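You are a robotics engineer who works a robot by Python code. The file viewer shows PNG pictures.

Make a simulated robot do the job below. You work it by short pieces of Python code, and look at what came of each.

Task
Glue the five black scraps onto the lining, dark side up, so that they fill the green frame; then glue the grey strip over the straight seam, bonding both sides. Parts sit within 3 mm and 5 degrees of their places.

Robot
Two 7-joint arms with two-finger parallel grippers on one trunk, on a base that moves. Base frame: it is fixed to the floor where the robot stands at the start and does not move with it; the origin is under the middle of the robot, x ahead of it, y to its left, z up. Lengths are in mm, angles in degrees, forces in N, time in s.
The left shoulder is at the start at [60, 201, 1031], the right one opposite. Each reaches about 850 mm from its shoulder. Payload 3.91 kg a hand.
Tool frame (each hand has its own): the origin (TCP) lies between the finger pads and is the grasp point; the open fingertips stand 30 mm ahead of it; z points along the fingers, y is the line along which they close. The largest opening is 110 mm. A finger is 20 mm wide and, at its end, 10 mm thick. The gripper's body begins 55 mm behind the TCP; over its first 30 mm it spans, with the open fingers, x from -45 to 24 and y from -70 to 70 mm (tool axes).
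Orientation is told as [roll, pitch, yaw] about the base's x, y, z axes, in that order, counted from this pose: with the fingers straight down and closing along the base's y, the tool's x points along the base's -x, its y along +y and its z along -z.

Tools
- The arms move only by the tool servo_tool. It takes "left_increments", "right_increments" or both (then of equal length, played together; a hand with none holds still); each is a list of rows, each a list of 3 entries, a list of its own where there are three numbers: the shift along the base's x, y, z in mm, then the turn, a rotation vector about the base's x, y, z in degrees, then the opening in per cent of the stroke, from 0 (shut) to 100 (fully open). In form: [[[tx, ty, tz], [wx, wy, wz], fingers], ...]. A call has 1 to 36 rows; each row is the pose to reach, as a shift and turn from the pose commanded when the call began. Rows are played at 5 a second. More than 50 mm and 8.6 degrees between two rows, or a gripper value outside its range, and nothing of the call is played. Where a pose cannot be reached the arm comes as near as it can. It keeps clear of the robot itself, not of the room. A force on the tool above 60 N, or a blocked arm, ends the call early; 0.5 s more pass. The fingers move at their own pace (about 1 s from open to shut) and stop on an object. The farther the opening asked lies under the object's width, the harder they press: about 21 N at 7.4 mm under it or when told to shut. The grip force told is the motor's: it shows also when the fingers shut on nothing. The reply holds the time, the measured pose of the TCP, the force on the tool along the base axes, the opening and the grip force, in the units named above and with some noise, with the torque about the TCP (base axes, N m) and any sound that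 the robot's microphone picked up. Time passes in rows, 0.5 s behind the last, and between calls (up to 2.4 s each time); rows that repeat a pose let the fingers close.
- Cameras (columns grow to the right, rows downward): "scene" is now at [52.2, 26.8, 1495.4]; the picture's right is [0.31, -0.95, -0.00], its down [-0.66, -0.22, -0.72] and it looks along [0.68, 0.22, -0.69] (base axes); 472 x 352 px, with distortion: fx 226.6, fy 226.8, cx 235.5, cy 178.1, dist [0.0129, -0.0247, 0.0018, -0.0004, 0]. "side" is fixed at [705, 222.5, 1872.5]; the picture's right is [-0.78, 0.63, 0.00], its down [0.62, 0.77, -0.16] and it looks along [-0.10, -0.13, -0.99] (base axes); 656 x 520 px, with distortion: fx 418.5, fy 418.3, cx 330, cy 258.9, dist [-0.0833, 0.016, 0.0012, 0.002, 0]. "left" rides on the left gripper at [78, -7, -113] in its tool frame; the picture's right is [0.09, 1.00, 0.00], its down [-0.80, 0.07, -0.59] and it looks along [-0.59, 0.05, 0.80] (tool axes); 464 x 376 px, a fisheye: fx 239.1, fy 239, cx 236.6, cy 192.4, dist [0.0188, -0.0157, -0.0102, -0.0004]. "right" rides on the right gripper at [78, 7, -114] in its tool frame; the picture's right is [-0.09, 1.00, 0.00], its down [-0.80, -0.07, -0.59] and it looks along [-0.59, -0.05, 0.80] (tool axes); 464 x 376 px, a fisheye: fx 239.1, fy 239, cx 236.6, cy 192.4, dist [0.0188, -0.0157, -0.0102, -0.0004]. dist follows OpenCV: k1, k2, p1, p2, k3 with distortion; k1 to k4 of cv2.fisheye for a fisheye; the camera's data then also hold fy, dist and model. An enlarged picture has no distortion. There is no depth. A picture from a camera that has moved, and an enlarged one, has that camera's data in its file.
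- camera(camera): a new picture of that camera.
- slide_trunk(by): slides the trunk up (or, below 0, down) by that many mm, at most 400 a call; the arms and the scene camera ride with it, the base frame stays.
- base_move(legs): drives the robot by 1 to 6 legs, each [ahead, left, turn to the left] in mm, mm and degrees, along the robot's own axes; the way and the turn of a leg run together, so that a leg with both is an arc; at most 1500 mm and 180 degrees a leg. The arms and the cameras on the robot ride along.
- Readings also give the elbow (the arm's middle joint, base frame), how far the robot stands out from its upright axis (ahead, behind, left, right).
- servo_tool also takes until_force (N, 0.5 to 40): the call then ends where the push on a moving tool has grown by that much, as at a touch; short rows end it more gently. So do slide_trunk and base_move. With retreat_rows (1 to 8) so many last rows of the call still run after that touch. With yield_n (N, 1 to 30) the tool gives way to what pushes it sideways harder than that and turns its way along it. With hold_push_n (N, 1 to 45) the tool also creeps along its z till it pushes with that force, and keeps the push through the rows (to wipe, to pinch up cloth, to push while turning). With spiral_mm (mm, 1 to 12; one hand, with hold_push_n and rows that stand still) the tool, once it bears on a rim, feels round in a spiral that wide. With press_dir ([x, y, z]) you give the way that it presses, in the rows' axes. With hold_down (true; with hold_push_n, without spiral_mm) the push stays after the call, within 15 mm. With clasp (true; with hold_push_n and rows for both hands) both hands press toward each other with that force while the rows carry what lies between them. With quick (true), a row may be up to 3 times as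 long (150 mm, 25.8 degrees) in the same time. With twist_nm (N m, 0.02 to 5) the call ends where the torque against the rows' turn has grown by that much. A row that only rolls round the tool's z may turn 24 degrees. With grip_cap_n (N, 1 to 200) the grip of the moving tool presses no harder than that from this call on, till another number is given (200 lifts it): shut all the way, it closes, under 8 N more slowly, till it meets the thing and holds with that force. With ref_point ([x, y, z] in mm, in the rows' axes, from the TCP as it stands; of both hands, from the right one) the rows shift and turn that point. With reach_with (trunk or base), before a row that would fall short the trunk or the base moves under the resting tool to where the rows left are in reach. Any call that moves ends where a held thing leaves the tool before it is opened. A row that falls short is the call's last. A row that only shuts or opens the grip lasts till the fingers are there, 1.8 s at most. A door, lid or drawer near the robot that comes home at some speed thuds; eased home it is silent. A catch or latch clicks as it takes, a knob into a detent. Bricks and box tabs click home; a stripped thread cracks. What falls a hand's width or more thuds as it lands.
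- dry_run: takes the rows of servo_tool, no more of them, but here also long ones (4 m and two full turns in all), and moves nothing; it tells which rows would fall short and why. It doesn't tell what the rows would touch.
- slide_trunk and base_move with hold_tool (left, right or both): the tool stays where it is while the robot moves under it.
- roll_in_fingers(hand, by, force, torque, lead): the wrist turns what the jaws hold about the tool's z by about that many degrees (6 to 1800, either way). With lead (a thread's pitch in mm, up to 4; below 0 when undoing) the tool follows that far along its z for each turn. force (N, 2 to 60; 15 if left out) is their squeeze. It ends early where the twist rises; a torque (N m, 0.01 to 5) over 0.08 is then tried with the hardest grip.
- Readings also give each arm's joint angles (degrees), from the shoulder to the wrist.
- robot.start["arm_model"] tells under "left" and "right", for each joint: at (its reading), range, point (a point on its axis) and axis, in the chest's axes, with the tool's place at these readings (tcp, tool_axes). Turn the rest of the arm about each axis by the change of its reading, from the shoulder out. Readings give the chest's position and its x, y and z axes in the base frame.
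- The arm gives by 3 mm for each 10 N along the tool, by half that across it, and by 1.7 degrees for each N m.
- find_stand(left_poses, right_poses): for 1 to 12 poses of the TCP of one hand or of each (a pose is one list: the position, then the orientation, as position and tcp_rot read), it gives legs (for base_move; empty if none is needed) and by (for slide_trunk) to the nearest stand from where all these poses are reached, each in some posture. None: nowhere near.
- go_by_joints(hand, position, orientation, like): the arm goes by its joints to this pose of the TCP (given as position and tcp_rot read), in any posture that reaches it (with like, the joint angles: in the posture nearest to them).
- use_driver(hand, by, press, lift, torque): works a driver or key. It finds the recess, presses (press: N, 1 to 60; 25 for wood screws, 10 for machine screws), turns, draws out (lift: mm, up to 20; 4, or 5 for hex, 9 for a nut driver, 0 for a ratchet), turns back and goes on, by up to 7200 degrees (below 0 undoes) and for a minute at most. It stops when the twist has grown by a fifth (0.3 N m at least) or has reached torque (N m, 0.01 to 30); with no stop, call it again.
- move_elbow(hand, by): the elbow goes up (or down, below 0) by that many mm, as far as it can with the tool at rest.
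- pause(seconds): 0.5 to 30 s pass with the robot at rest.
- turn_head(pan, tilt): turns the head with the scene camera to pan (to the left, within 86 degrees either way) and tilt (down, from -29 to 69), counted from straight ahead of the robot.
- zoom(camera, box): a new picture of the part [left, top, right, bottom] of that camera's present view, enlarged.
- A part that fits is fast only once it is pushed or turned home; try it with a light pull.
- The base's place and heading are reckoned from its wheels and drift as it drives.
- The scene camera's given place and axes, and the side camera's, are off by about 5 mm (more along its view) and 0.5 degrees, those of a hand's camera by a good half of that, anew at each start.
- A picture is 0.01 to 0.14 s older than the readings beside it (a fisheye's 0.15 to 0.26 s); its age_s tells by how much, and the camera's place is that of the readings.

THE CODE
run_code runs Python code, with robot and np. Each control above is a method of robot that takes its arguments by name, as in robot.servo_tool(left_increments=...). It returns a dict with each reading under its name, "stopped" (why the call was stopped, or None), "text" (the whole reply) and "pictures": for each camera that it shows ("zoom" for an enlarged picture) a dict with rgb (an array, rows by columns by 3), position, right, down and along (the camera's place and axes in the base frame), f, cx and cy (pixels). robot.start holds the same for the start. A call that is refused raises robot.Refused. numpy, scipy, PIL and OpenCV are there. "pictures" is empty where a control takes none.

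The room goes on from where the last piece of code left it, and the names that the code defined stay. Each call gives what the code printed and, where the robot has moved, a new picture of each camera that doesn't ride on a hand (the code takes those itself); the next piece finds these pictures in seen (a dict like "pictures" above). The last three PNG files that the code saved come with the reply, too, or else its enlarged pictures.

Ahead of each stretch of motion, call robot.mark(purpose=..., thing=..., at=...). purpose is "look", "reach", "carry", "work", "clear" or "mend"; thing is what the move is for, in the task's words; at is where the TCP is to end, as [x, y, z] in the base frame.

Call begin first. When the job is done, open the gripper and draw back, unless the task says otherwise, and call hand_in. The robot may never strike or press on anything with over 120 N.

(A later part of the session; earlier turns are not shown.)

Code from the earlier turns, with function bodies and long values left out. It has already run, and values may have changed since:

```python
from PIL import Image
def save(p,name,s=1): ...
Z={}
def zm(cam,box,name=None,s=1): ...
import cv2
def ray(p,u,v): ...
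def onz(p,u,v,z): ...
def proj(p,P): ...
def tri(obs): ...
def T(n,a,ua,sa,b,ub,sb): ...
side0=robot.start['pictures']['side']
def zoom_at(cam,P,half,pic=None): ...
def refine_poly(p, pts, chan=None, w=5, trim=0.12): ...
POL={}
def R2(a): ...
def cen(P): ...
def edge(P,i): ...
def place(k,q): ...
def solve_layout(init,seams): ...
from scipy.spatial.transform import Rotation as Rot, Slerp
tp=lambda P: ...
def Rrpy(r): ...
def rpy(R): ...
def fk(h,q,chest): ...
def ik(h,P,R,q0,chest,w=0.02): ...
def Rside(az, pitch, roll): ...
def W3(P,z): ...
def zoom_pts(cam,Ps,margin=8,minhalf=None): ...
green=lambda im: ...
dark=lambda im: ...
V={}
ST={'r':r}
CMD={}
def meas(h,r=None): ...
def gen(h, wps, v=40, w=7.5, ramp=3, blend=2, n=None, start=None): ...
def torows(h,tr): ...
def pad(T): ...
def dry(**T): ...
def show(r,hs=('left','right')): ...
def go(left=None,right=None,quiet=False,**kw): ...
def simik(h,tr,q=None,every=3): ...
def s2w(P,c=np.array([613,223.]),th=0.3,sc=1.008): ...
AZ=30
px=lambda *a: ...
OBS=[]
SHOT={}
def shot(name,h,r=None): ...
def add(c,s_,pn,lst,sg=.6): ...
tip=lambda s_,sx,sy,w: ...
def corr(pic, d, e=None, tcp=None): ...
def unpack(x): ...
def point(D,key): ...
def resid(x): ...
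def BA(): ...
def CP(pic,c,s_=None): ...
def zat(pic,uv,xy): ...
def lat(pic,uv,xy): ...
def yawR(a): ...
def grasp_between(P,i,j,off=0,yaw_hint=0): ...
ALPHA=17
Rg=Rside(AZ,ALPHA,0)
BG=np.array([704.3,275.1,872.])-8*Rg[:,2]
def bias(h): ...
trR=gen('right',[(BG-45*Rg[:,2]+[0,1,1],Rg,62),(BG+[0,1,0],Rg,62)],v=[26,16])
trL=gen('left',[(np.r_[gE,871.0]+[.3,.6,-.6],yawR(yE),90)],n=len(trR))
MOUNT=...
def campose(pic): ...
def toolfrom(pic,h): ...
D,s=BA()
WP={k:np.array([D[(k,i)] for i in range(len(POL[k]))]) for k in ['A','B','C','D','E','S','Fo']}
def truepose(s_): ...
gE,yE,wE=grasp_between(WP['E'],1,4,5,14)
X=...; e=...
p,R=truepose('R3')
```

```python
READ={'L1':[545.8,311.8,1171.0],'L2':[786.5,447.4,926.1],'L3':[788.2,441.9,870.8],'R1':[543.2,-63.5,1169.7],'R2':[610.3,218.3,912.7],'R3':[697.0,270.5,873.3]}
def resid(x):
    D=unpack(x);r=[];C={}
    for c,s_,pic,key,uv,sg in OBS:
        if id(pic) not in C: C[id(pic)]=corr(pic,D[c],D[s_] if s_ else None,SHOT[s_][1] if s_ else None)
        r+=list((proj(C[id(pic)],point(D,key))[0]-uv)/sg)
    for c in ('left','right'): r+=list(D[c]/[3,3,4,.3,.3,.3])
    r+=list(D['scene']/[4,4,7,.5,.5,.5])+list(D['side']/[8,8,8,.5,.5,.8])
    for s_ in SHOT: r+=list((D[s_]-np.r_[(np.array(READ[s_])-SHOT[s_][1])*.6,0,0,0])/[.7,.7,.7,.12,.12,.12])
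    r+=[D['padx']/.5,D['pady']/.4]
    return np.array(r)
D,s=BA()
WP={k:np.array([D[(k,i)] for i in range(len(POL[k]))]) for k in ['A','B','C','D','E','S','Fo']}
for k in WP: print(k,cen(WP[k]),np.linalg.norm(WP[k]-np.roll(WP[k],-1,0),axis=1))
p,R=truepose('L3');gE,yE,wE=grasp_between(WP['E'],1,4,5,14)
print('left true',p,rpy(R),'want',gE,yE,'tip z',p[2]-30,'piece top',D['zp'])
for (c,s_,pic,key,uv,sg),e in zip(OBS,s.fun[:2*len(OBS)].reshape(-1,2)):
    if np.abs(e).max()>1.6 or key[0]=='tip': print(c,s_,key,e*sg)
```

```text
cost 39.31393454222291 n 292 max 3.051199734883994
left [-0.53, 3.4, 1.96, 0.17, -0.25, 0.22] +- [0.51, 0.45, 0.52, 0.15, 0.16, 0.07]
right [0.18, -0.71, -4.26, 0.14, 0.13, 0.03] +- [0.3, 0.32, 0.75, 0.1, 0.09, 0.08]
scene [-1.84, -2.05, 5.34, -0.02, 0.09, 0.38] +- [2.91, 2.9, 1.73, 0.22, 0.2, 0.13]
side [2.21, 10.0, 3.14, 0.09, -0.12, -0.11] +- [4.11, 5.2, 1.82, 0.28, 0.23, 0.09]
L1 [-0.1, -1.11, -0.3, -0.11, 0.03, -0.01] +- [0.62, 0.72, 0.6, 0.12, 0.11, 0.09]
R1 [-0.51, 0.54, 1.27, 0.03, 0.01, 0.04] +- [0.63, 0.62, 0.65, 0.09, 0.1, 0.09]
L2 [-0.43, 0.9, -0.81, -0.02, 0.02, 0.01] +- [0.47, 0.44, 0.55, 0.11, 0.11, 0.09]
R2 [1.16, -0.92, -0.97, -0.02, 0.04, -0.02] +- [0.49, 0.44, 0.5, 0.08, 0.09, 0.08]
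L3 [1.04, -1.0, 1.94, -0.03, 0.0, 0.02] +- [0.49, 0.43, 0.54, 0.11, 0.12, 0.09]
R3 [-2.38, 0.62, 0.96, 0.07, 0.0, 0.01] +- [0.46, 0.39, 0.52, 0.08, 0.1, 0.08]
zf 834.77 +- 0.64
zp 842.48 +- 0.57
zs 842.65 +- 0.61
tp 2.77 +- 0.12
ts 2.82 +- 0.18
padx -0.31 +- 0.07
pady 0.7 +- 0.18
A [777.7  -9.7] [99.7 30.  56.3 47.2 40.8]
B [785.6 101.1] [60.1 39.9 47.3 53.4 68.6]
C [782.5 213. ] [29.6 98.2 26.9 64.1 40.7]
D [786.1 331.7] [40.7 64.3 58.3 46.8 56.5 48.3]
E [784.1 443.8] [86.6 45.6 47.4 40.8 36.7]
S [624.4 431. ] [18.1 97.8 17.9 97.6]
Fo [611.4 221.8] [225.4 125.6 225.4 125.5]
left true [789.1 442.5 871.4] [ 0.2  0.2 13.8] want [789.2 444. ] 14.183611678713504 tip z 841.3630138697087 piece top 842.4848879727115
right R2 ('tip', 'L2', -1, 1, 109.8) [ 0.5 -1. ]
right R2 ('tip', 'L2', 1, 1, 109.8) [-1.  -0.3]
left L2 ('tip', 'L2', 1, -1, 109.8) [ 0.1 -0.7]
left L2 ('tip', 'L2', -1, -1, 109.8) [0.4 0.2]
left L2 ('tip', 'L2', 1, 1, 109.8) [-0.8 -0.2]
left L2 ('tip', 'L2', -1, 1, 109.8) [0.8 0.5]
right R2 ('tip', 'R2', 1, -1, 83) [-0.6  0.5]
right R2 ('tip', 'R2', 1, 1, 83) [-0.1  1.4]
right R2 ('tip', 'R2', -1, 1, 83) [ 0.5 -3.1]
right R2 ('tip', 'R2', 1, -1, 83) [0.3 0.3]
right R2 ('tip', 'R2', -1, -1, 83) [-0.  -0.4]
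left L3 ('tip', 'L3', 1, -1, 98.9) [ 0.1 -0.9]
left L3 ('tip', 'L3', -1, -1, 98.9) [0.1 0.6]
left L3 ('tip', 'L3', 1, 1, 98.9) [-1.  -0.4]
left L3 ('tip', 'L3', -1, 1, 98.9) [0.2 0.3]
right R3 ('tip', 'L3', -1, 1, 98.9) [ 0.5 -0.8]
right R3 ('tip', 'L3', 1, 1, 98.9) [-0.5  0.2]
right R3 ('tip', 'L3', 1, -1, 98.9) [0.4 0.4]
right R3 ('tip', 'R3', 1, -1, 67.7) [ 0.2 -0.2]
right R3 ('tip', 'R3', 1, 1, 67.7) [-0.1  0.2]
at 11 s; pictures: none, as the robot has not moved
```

```python
pL=CMD['left'][0]+[0,1.4,-1.7];RL=CMD['left'][1];pR,RR,_=CMD['right']
trL=[(pL,RL,90),(pL,RL,0),(pL,RL,0),(pL,RL,0)]
trR=[(pR,RR,0)]*4
r=go(left=trL,right=trR,grip_cap_n=7)
Z['l4']=zm('left',[140,90,340,230]);save(Z['l4'],'a.png',2)
Z['r4']=zm('right',[95,70,205,135]);save(Z['r4'],'b.png',2)
Z['r4b']=zm('right',[160,30,310,225]);save(Z['r4b'],'c.png',2)
```

```text
t 13.3 stopped: None chest [186.4, 51.5, 1029.8]
left [789.4, 444.7, 869.1] [-0.1, 0.2, 14.2] F [-0.5, -0.8, 0.5] w 82.1 gf 5.9 q [14.2, 53.3, -6.0, 54.3, -15.5, 67.2, 2.1] cmd [789.6 446.4 868.7]
right [696.5, 270.2, 873.3] [0.6, 72.8, -149.3] F [-0.7, -0.1, 0.0] w 37.5 gf 6.9 q [-40.1, 72.1, 4.7, 95.3, 23.7, -53.7, 150.3] cmd [697.7 272.3 874.3]
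at 13 s; pictures: scene, side, a.png, b.png, c.png
```

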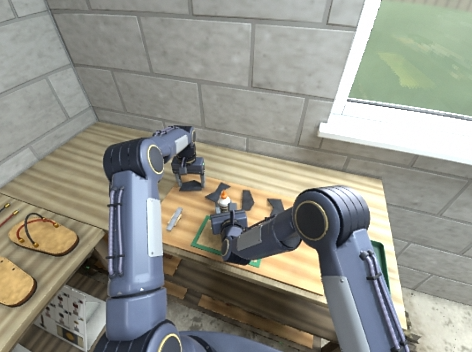

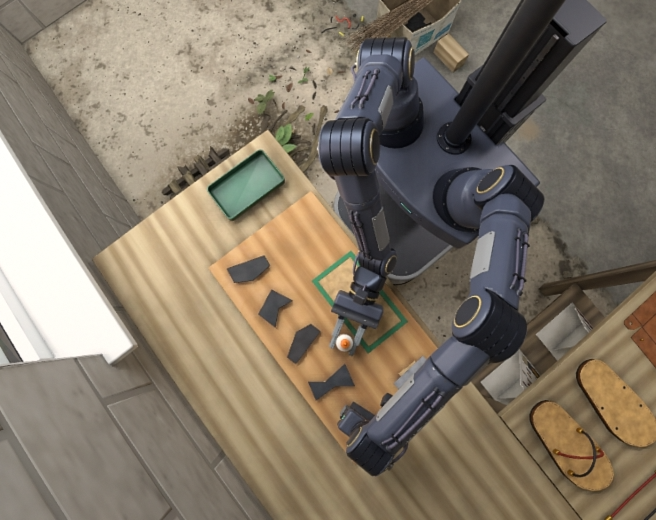

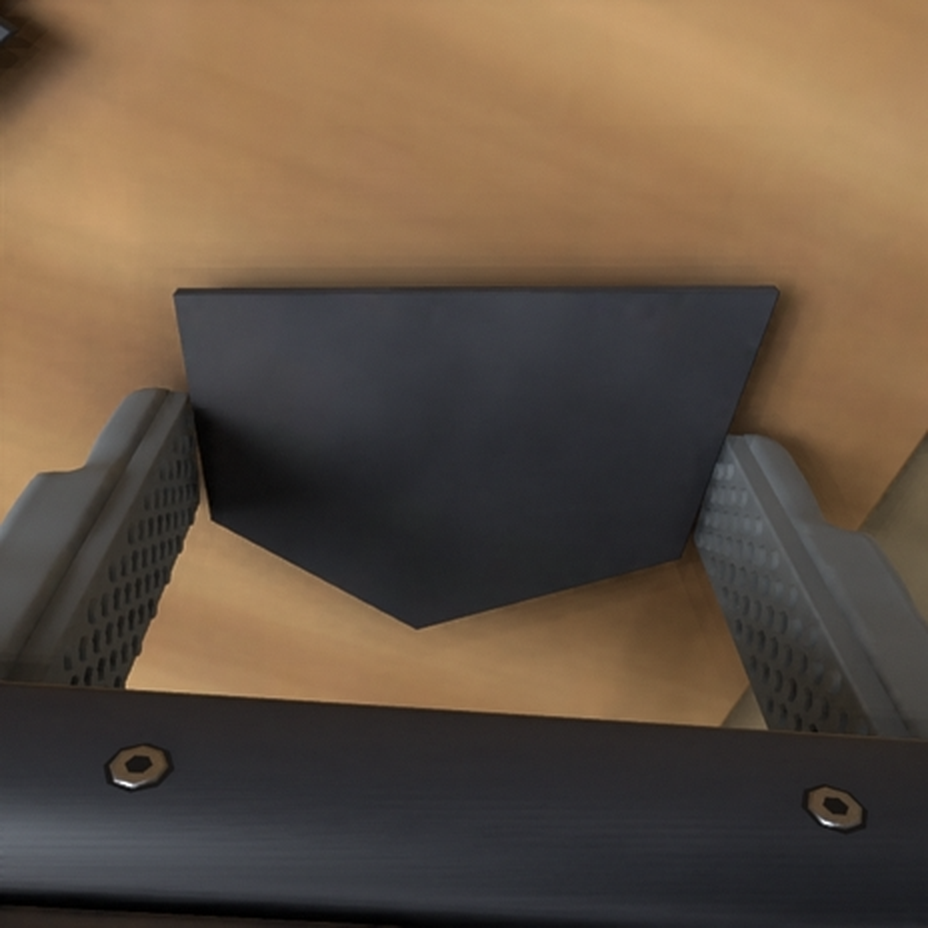

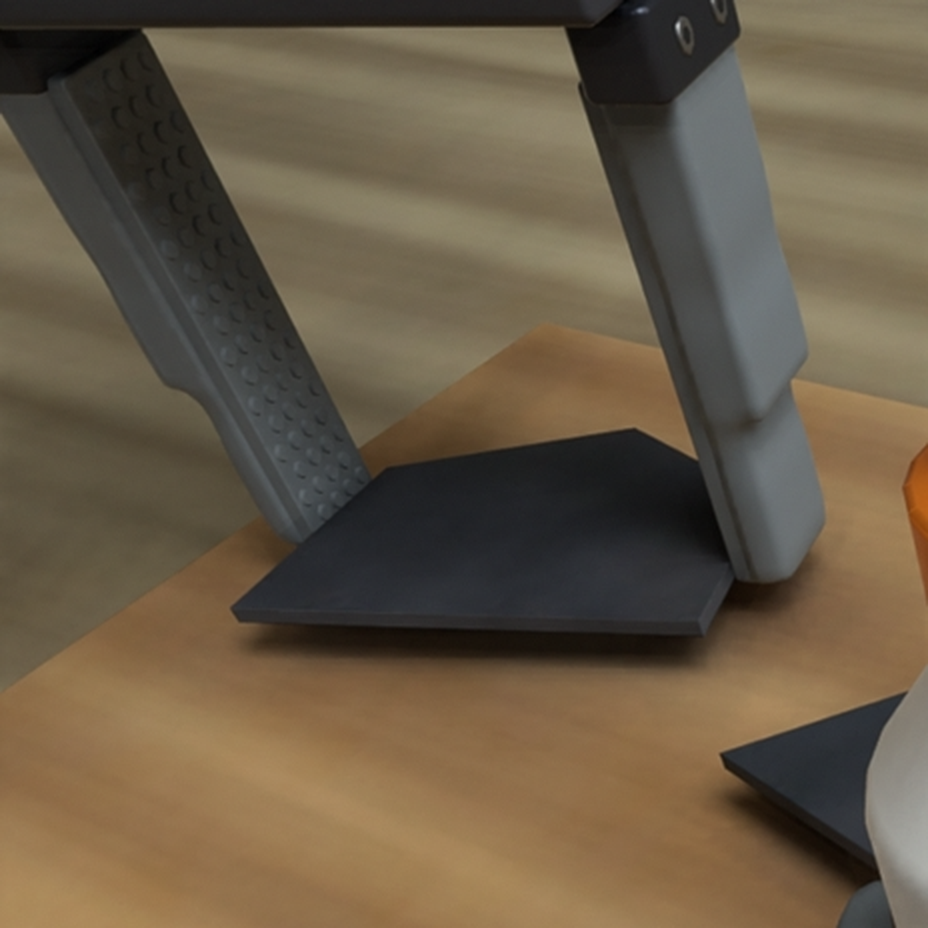

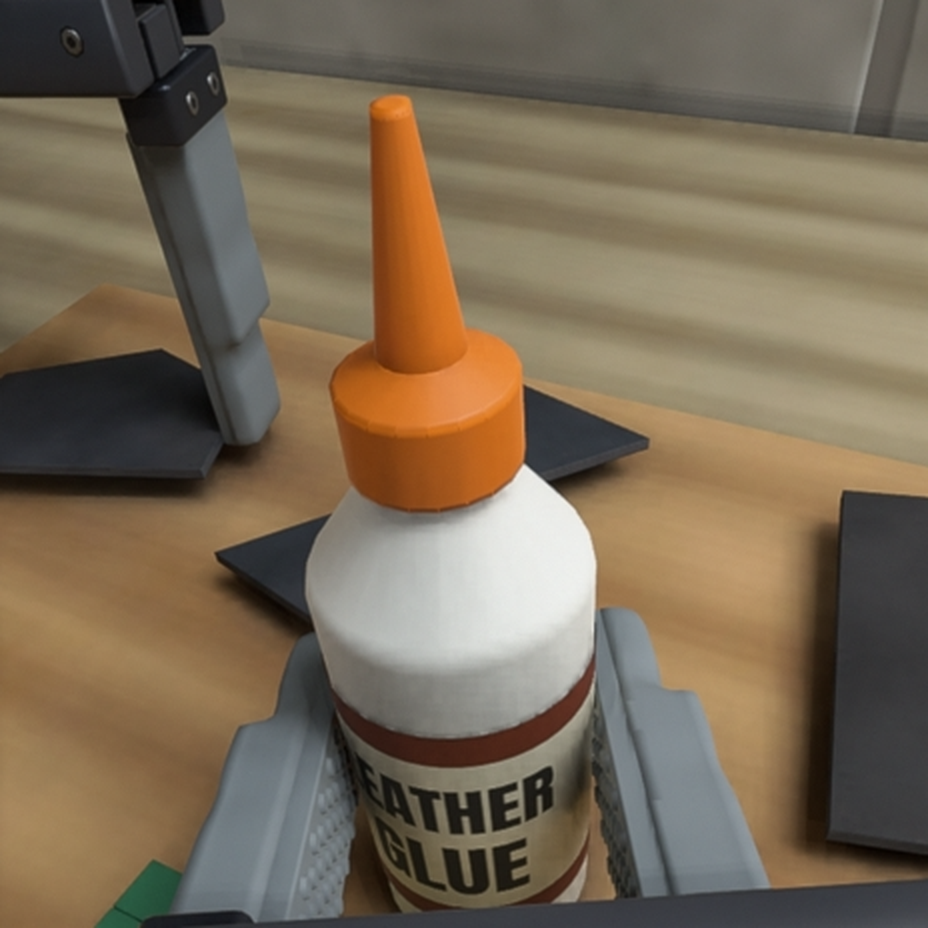

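```python
Fc2=WP['Fo'].mean(0);e=WP['Fo'][1]-WP['Fo'][0]+WP['Fo'][2]-WP['Fo'][3];FTH=np.degrees(np.arctan2(e[1],e[0]))-90;print(Fc2,FTH)
ZF=D['zf'];ZL=ZF-2.2
def f2w(uv,z=None):
    p=np.array(uv,float)@R2(FTH).T+Fc2
    return p if z is None else np.r_[p,z]
NT=np.array([80.9,0.2,-15.0])
BOT_CMD=(CMD['right'][0].copy(),CMD['right'][1].copy())
RD=Rside(50,22,180)
def noz(uv,h,R=None):
    R=RD if R is None else R;return f2w(uv,ZL+h)-R@NT
p0=CMD['right'][0]
wp=[(p0+[-3,-2,35],Rg,0),(np.array([672,240,950.]),Rside(36,18,-40),0),(np.array([640,195,962.]),Rside(44,20,-110),0),(noz((-37,-84),45),Rside(50,22,-170),0),(noz((-37,-84),16),RD,0)]
trR=gen('right',wp,v=[15,35,35,35,14],w=8)
simik('right',trR,every=5)
trL=gen('left',[(CMD['left'][0]+[0,0,25],None,0),(CMD['left'][0]+[-25,-5,70],yawR(5),0)],v=[8,12])
dry(left=trL,right=trR)
```

```text
[611.4 221.8] -0.845543327770983
0 [697.5 272.1 876.8] [-40.2  72.1   4.8  94.9  23.8 -53.4 150.2] 0.0 elbow [ 490.8    9.2 1198.9]
5 [685.7 258.3 925.5] [-44.6  62.9  -0.2 101.5  22.8 -48.6 138.7] 0.0 elbow [ 459.4   -4.7 1247.3]
10 [665.9 231.4 952.3] [-52.4  55.5 -12.6 109.9  11.1 -43.9 116.9] 0.0 elbow [ 414.8   -8.3 1285.6]
15 [648.6 207.1 958.8] [-59.8  53.3 -25.  116.1  -3.6 -44.4  95.9] 0.0 elbow [ 381.1    0.6 1300.3]
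20 [627.8 187.7 957.2] [-68.3  54.8 -37.6 121.4 -15.7 -48.6  73.3] 0.0 elbow [ 347.1   23.9 1301.2]
25 [604.3 173.7 946.2] [-76.9  61.3 -49.7 126.  -23.8 -56.7  49.3] 0.0 elbow [ 312.    65.4 1281.6]
29 [601.8 172.1 918. ] [-78.   69.7 -51.4 126.1 -21.1 -62.9  39.6] 0.0 elbow [ 311.   100.9 1246.5]
30 rows: right hand would fall short: row 28, 29, 30 (row 28: joint 2, 7 at its end (1 is at the shoulder); short by 3.0 mm and 51.0 degrees; another posture of the arm reaches the last pose; with reach_with the robot looks for a place from which the rows are in reach)
at 13 s; pictures: scene, side
```

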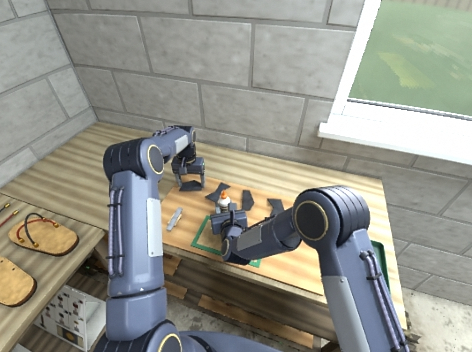

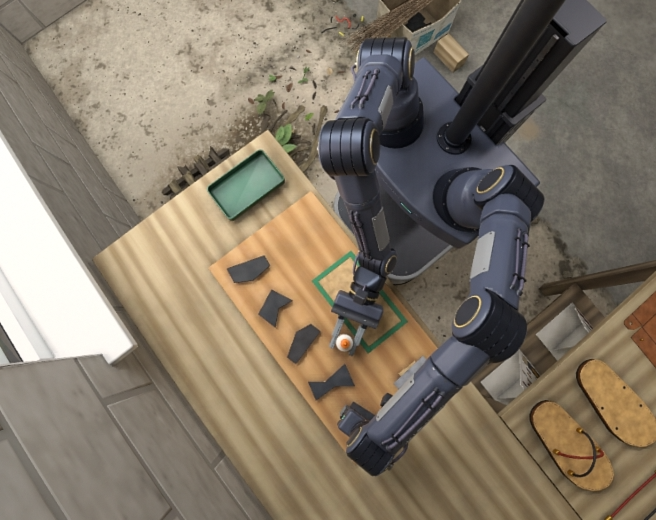

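```python
ch=np.array(ST['r']['chest position'])
for azf in (40,55,70,85):
    RD=Rside(azf,22,180)
    wp=[(p0+[-3,-2,35],Rg,0),(np.array([672,240,950.]),Rside(AZ+(azf-AZ)*.3,18,-40),0),(np.array([640,195,962.]),Rside(AZ+(azf-AZ)*.7,20,-110),0),(noz((-37,-84),45),Rside(azf,22,-170),0),(noz((-37,-84),16),RD,0)]
    trR=gen('right',wp,v=[15,35,35,35,14],w=8);print(azf,end=' ');dry(right=trR)
    q,e=ik('right',noz((-37,-84),16),RD,np.array([-20,60,15,115,0,-40,-30.]),ch);print('   ',q,fk('right',q,ch)[2][[3,5]])
# with a pure roll in the middle
for azf in (40,55,70):
    RD=Rside(azf,22,180);pm=noz((-25,-60),55)
    a=gen('right',[(p0+[-3,-2,35],Rg,0),(pm,Rside(azf,22,0),0)],v=[15,35])
    b=[(pm,Rside(azf,22,-x),0) for x in (14,36,58,80,102,124,146,166,180)]
    c=gen('right',[(noz((-37,-84),16),RD,0)],v=18,start=b[-1])
    print(azf,end=' ');dry(right=a+b+c)
```

```text
40 30 rows: right hand would fall short: row 28, 29, 30 (row 28: joint 2, 7 at its end (1 is at the shoulder); short by 3.0 mm and 61.0 degrees; another posture of the arm reaches the last pose; with reach_with the robot looks for a place from which the rows are in reach)
    [-25.2  52.5  14.4 126.6  10.5 -55.7 -32.3] [[ 487.7 -113.3 1262.6]
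 [ 461.6   44.6  994.8]]
55 30 rows: right hand would fall short: row 27, 28, 29, 30 (row 27: joint 2, 7 at its end (1 is at the shoulder); short by 2.0 mm and 50.0 degrees; another posture of the arm reaches the last pose; with reach_with the robot looks for a place from which the rows are in reach)
    [-15.1  51.4  17.8 125.4 -11.  -43.9 -30.5] [[ 500.1 -157.6 1251.8]
 [ 489.6   18.9  994.8]]
70 31 rows: right hand would fall short: row 27, 28, 29, 30, 31 (row 27: joint 2, 7 at its end (1 is at the shoulder); short by 2.0 mm and 39.0 degrees; another posture of the arm reaches the last pose; with reach_with the robot looks for a place from which the rows are in reach)
    [ -0.5  53.9  28.6 121.4 -33.3 -28.2 -28.1] [[ 518.  -216.2 1218.3]
 [ 523.4    1.3  994.8]]
85 32 rows: right hand would fall short: row 28, 29 (row 28: joint 2, 7 at its end (1 is at the shoulder); short by 1.0 mm and 17.0 degrees; another posture of the arm reaches the last pose; with reach_with the robot looks for a place from which the rows are in reach)
    [-15.7  49.9   6.7 115.4 -77.8 -38.2  16. ] [[ 493.9 -159.2 1258.7]
 [ 560.6   -6.9  994.7]]
40 24 rows: right hand would fall short: row 18, 19, 20, 21, 22, 23, 24 (row 18: joint 2, 7 at its end (1 is at the shoulder); short by 1.0 mm and 55.0 degrees; another posture of the arm reaches the last pose; with reach_with the robot looks for a place from which the rows are in reach)
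55 24 rows: right hand would fall short: row 18, 19, 20, 21, 22, 23, 24 (row 18: joint 2, 7 at its end (1 is at the shoulder); short by 1.0 mm and 41.0 degrees; another posture of the arm reaches the last pose; with reach_with the robot looks for a place from which the rows are in reach)
70 26 rows: right hand would fall short: row 20, 21, 22, 23, 24, 25, 26 (row 20: joint 2, 7 at its end (1 is at the shoulder); short by 1.0 mm and 23.0 degrees; another posture of the arm reaches the last pose; with reach_with the robot looks for a place from which the rows are in reach)
at 13 s; pictures: scene, side
```

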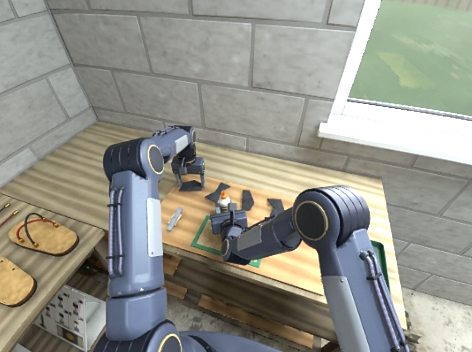

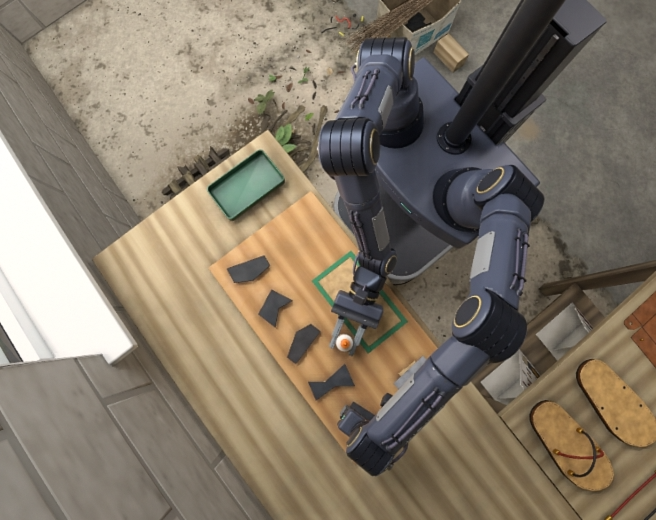

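```python
def torows(h,tr):
    p0,R0_,_=CMD[h];out=[];prev=np.zeros(3)
    for p,R,g in tr:
        v=Rot.from_matrix(R@R0_.T).as_rotvec(degrees=True);a=np.linalg.norm(v)
        if a>90:
            v2=v*(a-360)/a
            if np.linalg.norm(v2-prev)<np.linalg.norm(v-prev): v=v2
        prev=v;out.append([(p-p0).round(3).tolist(),v.round(3).tolist(),float(g)])
    return out
for azf in (45,55,65):
    RD=Rside(azf,22,180)
    wp=[(p0+[-3,-2,35],Rg,0),(np.array([672,240,950.]),Rside(AZ+(azf-AZ)*.3,18,-40),0),(np.array([640,195,962.]),Rside(AZ+(azf-AZ)*.7,20,-110),0),(noz((-37,-84),45),Rside(azf,22,-170),0),(noz((-37,-84),16),RD,0)]
    trR=gen('right',wp,v=[15,35,35,35,14],w=7.6);print(azf,end=' ');dry(right=trR)
    rv=np.array([x[1] for x in torows('right',trR)]);print(np.linalg.norm(np.diff(rv,axis=0),axis=1).max(),rv[-1])
```

```text
45 31 rows: every row is in reach
7.506666104203649 [-138.5 -106.3   61.3]
55 32 rows: every row is in reach
7.463065991936568 [-131.2 -120.2   61.5]
65 32 rows: every row is in reach
7.738442866623739 [-122.6 -133.8   61.3]
at 13 s; pictures: scene, side
```

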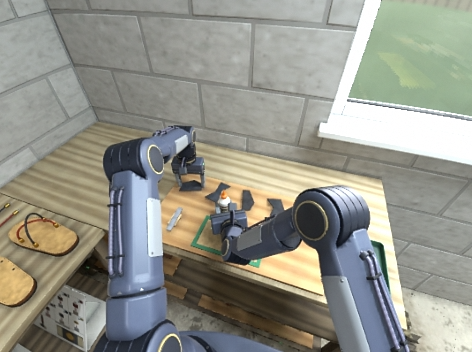

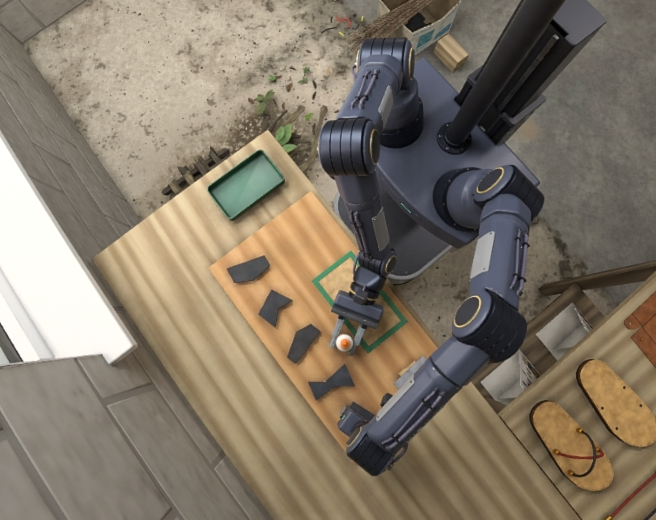

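```python
RD=Rside(50,21,-172)
print('bottle axis',RD@np.array([np.cos(np.radians(17)),0,-np.sin(np.radians(17))]).round(2),'nozzle dz',(RD@NT)[2],'cam dz',[(RD@np.array([105,y,-126]))[2].round(1) for y in (-10,24)])
wp=[(p0+[-3,-2,35],Rg,0),(np.array([672,240,950.]),Rside(36,18,-40),0),(np.array([640,195,962.]),Rside(44,20,-110),0),(noz((-37,-84),45),Rside(50,21,-163),0),(noz((-37,-84),16),RD,0)]
trR=gen('right',wp,v=[15,35,35,35,14],w=7.8)
print(np.linalg.norm(torows('right',trR)[-1][1]))
dry(left=trL,right=trR)
robot.mark(purpose='carry',thing='glue bottle to the lining (right hand), black scrap lifted (left hand)',at=trR[-1][0].tolist())
r=go(left=trL,right=trR);print(r['right_elbow'])
Z['l5']=zm('left',[140,90,340,230]);save(Z['l5'],'a.png',1.5)
save(robot.camera(camera='right')['pictures']['right'],'b.png',2)
Z['r5b']=zm('right',[160,30,310,225]);save(Z['r5b'],'c.png',2)
```

```text
bottle axis [-0.5 -0.4 -0.8] nozzle dz -69.39013117458158 cam dz [np.float64(-53.2), np.float64(-48.8)]
178.59516726384282
30 rows: every row is in reach
t 19.7 stopped: None chest [184.6, 51.0, 1030.5]
left [763.5, 440.2, 938.5] [-0.3, -0.1, 5.2] F [0.4, 0.6, 0.8] w 82.1 gf 6.0 q [12.6, 43.4, -4.4, 60.2, -16.9, 71.5, -5.8] cmd [764.6 441.4 938.7]
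right [609.9, 161.6, 917.3] [19.6, -67.5, 28.8] F [-0.4, -0.5, -0.6] w 37.5 gf 6.3 q [-73.4, 67.2, -49.0, 126.4, -21.7, -64.3, 42.8] cmd [609.4 163.7 918. ]
[332.1, 84.4, 1254.8]
at 20 s; pictures: scene, side, a.png, b.png, c.png
```

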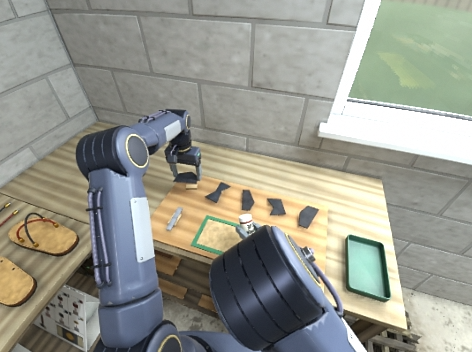

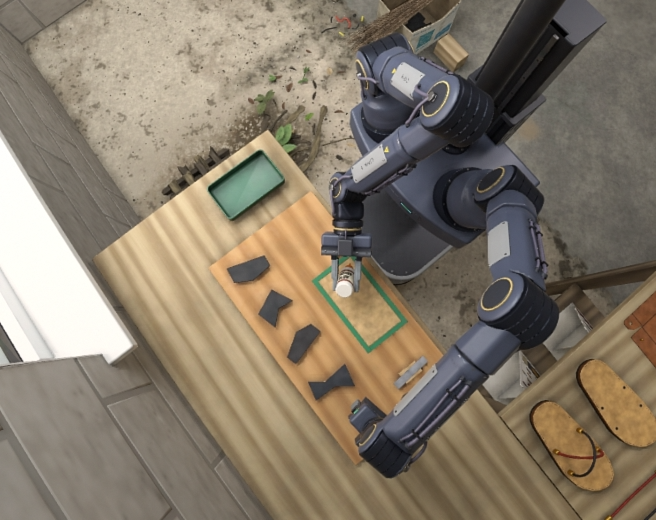

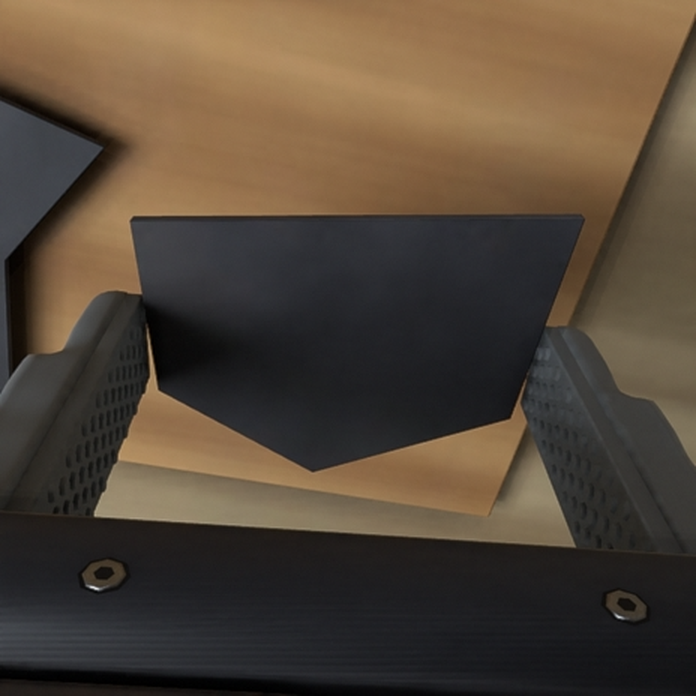

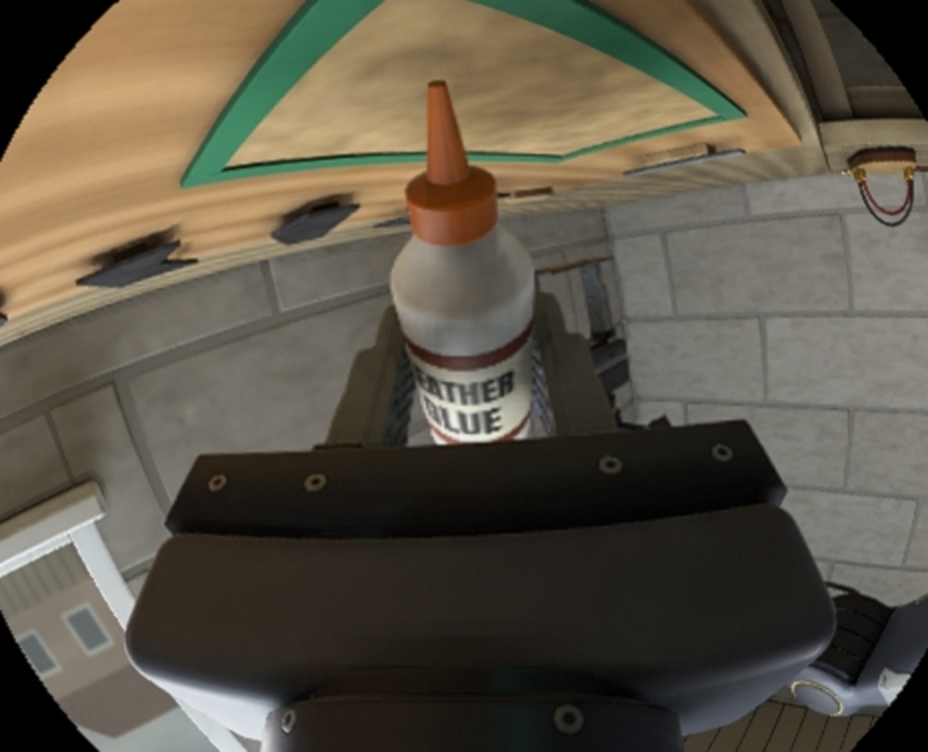

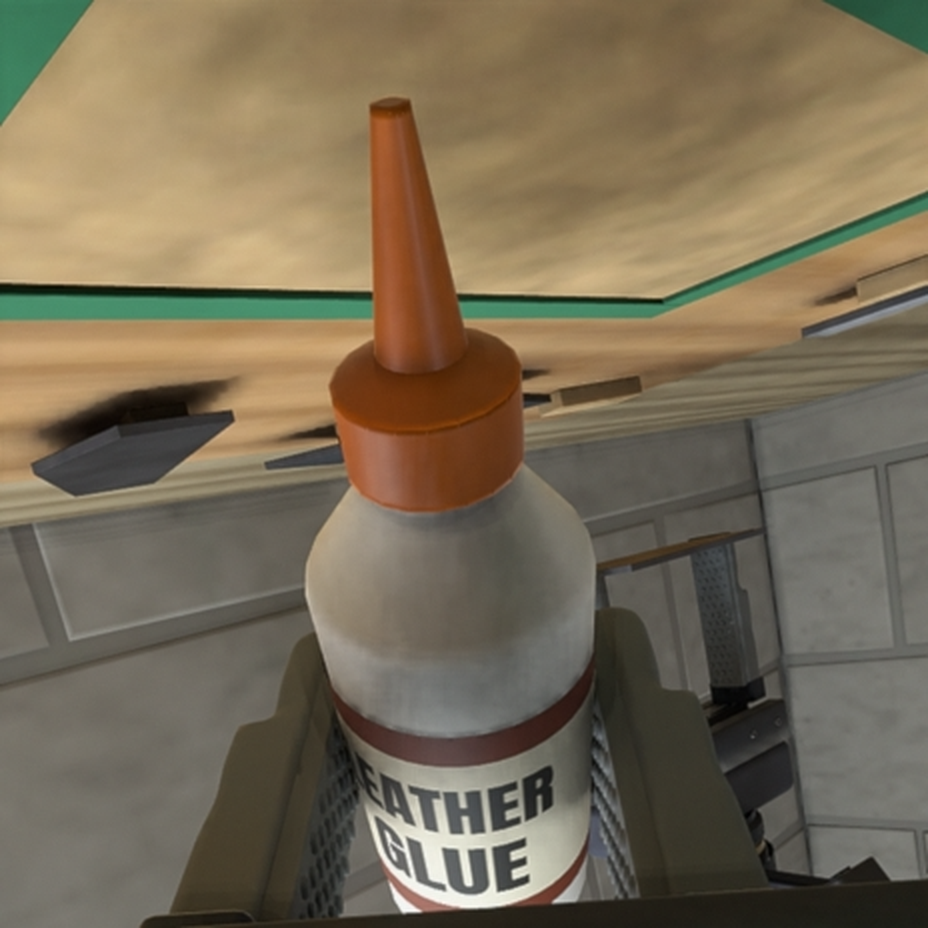

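```python
HO=np.array([62.78,112.7]);HI=HO-12*112.7/113
SG=np.array([[-1,-1],[-1,1],[1,1],[1,-1]])
FOw=np.array([f2w(s_*HO,ZF) for s_ in SG]);FIw=np.array([f2w(s_*HI,ZF) for s_ in SG])
def handcam(pic,h,pose):
    # picture with the calibrated camera of a tool standing at pose
    p,R=pose;Rc=R@MOUNT[h][1];q=dict(pic);q.update(position=p+R@MOUNT[h][0],right=Rc[:,0],down=Rc[:,1],along=Rc[:,2]);return corr(q,D[h])
def toolest(pic,h):
    p,R=toolfrom(pic,h);p2,R2_=meas(h);return (0.4*p+0.6*p2),Rot.from_matrix([R,R2_]).mean([.7,.3]).as_matrix()
def overlay(pic,polys,name,s=2,col=(255,0,0),crop=None):
    im=np.array(Image.fromarray(pic['rgb']).resize((int(pic['rgb'].shape[1]*s),int(pic['rgb'].shape[0]*s)),Image.LANCZOS))
    for P in polys:
        for a,b in zip(P,np.roll(P,-1,0)):
            n=max(2,int(np.linalg.norm(b-a)/3));X=a+np.linspace(0,1,n+1)[:,None]*(b-a)
            ok=(X-pic['position'])@pic['along']>5
            for u,v in (proj(pic,X[ok]) if ok.any() else []):
                if -10<u<2000 and -10<v<2000: cv2.circle(im,(int(round((u+.5)*s-.5)),int(round((v+.5)*s-.5))),1,col,-1)
    save(im,name)
za=zm('right',[80,50,160,110]);zb=zm('right',[320,25,400,90]);zc=Z['r5b']
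pose=toolest(zc,'right');print(pose[0])
overlay(handcam(za,'right',pose),[FOw,FIw],'a.png');overlay(handcam(zb,'right',pose),[FOw,FIw],'b.png');overlay(handcam(zc,'right',pose),[FOw,FIw,np.array([pose[0]+pose[1]@NT]*2)+[[0,0,0],[0,0,-15]]],'c.png')
```

```text
[609.5 161.6 916.9]
at 20 s; pictures: a.png, b.png, c.png
```

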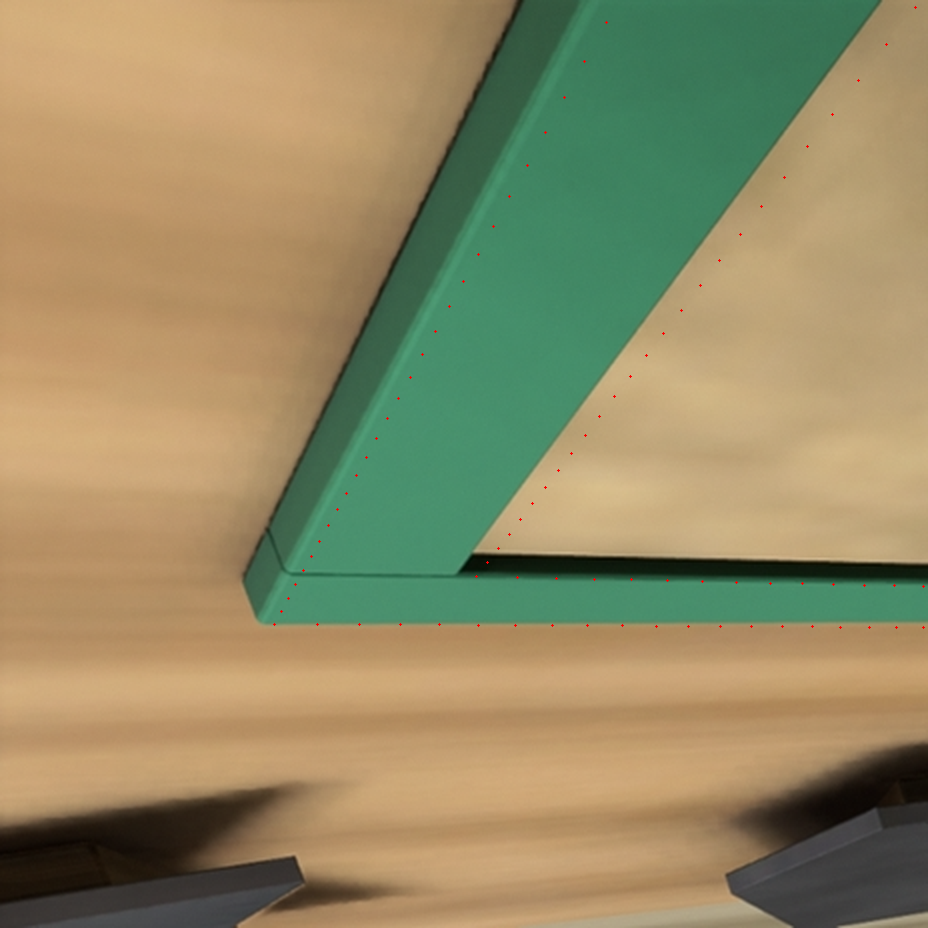

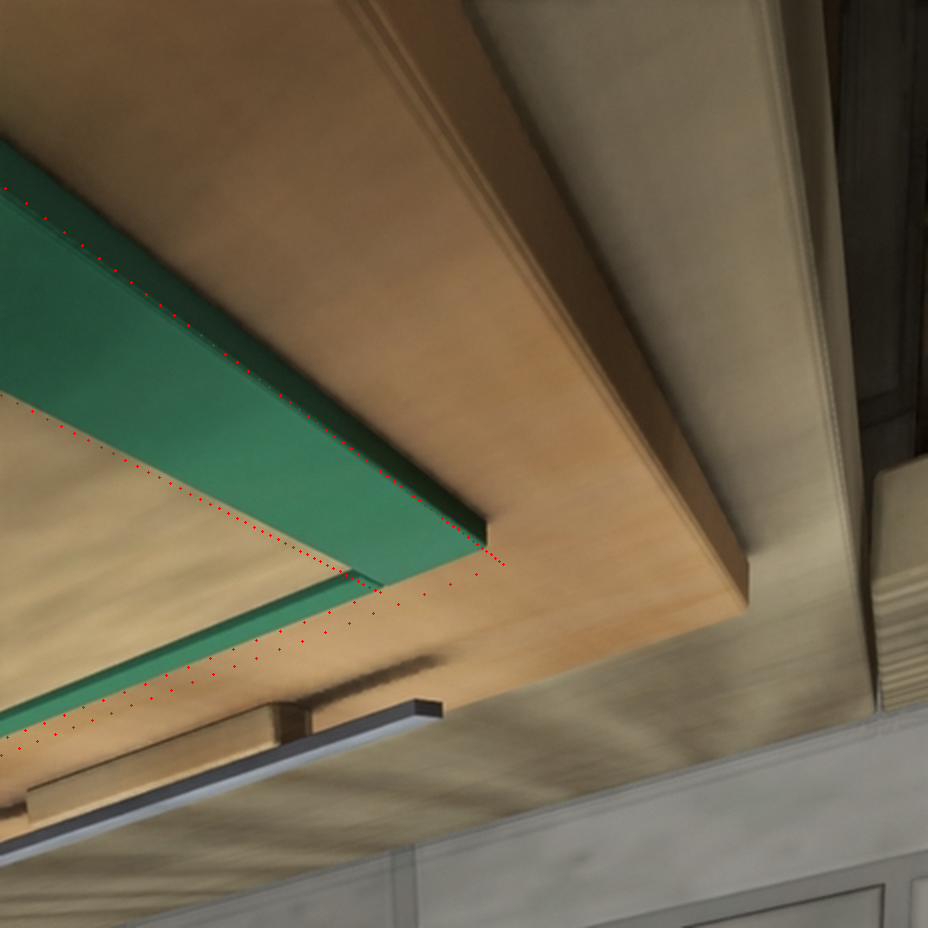

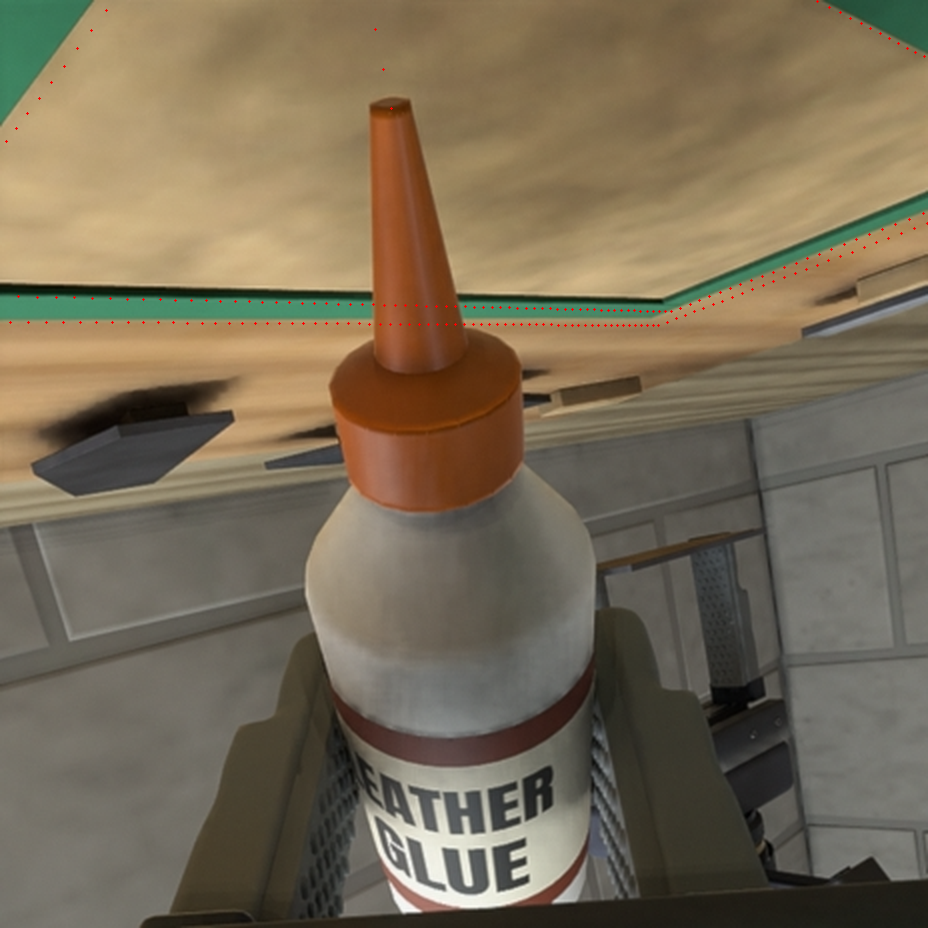

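```python
RB=np.array([0,1.5,0.8])  # measured lag of the right arm
def stroke(path,h,speed):
    P=np.array(path,float);S=np.r_[0,np.cumsum(np.linalg.norm(np.diff(P,axis=0),axis=1))];n=int(np.ceil(S[-1]/speed))
    return [(noz([np.interp(s,S,P[:,0]),np.interp(s,S,P[:,1])],h)+RB,RD,0) for s in np.linspace(0,S[-1],n+1)[1:]]
def relax(tr=None):
    return go(right=tr or [tuple(CMD['right'])],grip_cap_n=7)
robot.mark(purpose='work',thing='glue on the lining for the first scrap',at=noz((-36,-32),5).tolist())
go(right=gen('right',[(noz((-36,-85),5)+RB,RD,0)],n=2))
go(right=stroke([(-36,-85),(-36,-32)],5,6),grip_cap_n=14)
r=relax()
save(robot.camera(camera='right')['pictures']['right'],'a.png',2)
save(zm('right',[120,0,340,110]),'b.png',2)
save(zoom_at('side',f2w((0,-30),ZL)-[5,6,0],60,side0),'c.png',1.5)
```

```text
t 20.3 stopped: None chest [185.3, 52.4, 1032.2]
right [609.9, 161.9, 906.7] [19.6, -67.5, 28.8] F [0.3, -0.3, 0.1] w 37.5 gf 5.8 q [-72.9, 69.6, -48.5, 126.0, -20.3, -65.9, 42.8] cmd [610.4 164.2 907.8]
t 22.5 stopped: None chest [185.1, 52.5, 1031.8]
right [609.6, 215.7, 908.8] [19.6, -67.4, 28.8] F [-0.3, 0.0, -0.8] w 37.1 gf 12.0 q [-77.1, 70.9, -45.3, 119.0, -15.2, -56.7, 44.0] cmd [611.2 217.2 907.8]
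t 23.2 stopped: None chest [185.1, 52.5, 1031.8]
right [609.7, 215.3, 908.4] [19.3, -67.8, 29.1] F [0.0, -0.5, -1.6] w 37.1 gf 7.2 q [-77.2, 71.3, -45.3, 119.0, -14.7, -57.2, 43.6] cmd [611.2 217.2 907.8]
at 23 s; pictures: scene, side, a.png, b.png, c.png
```

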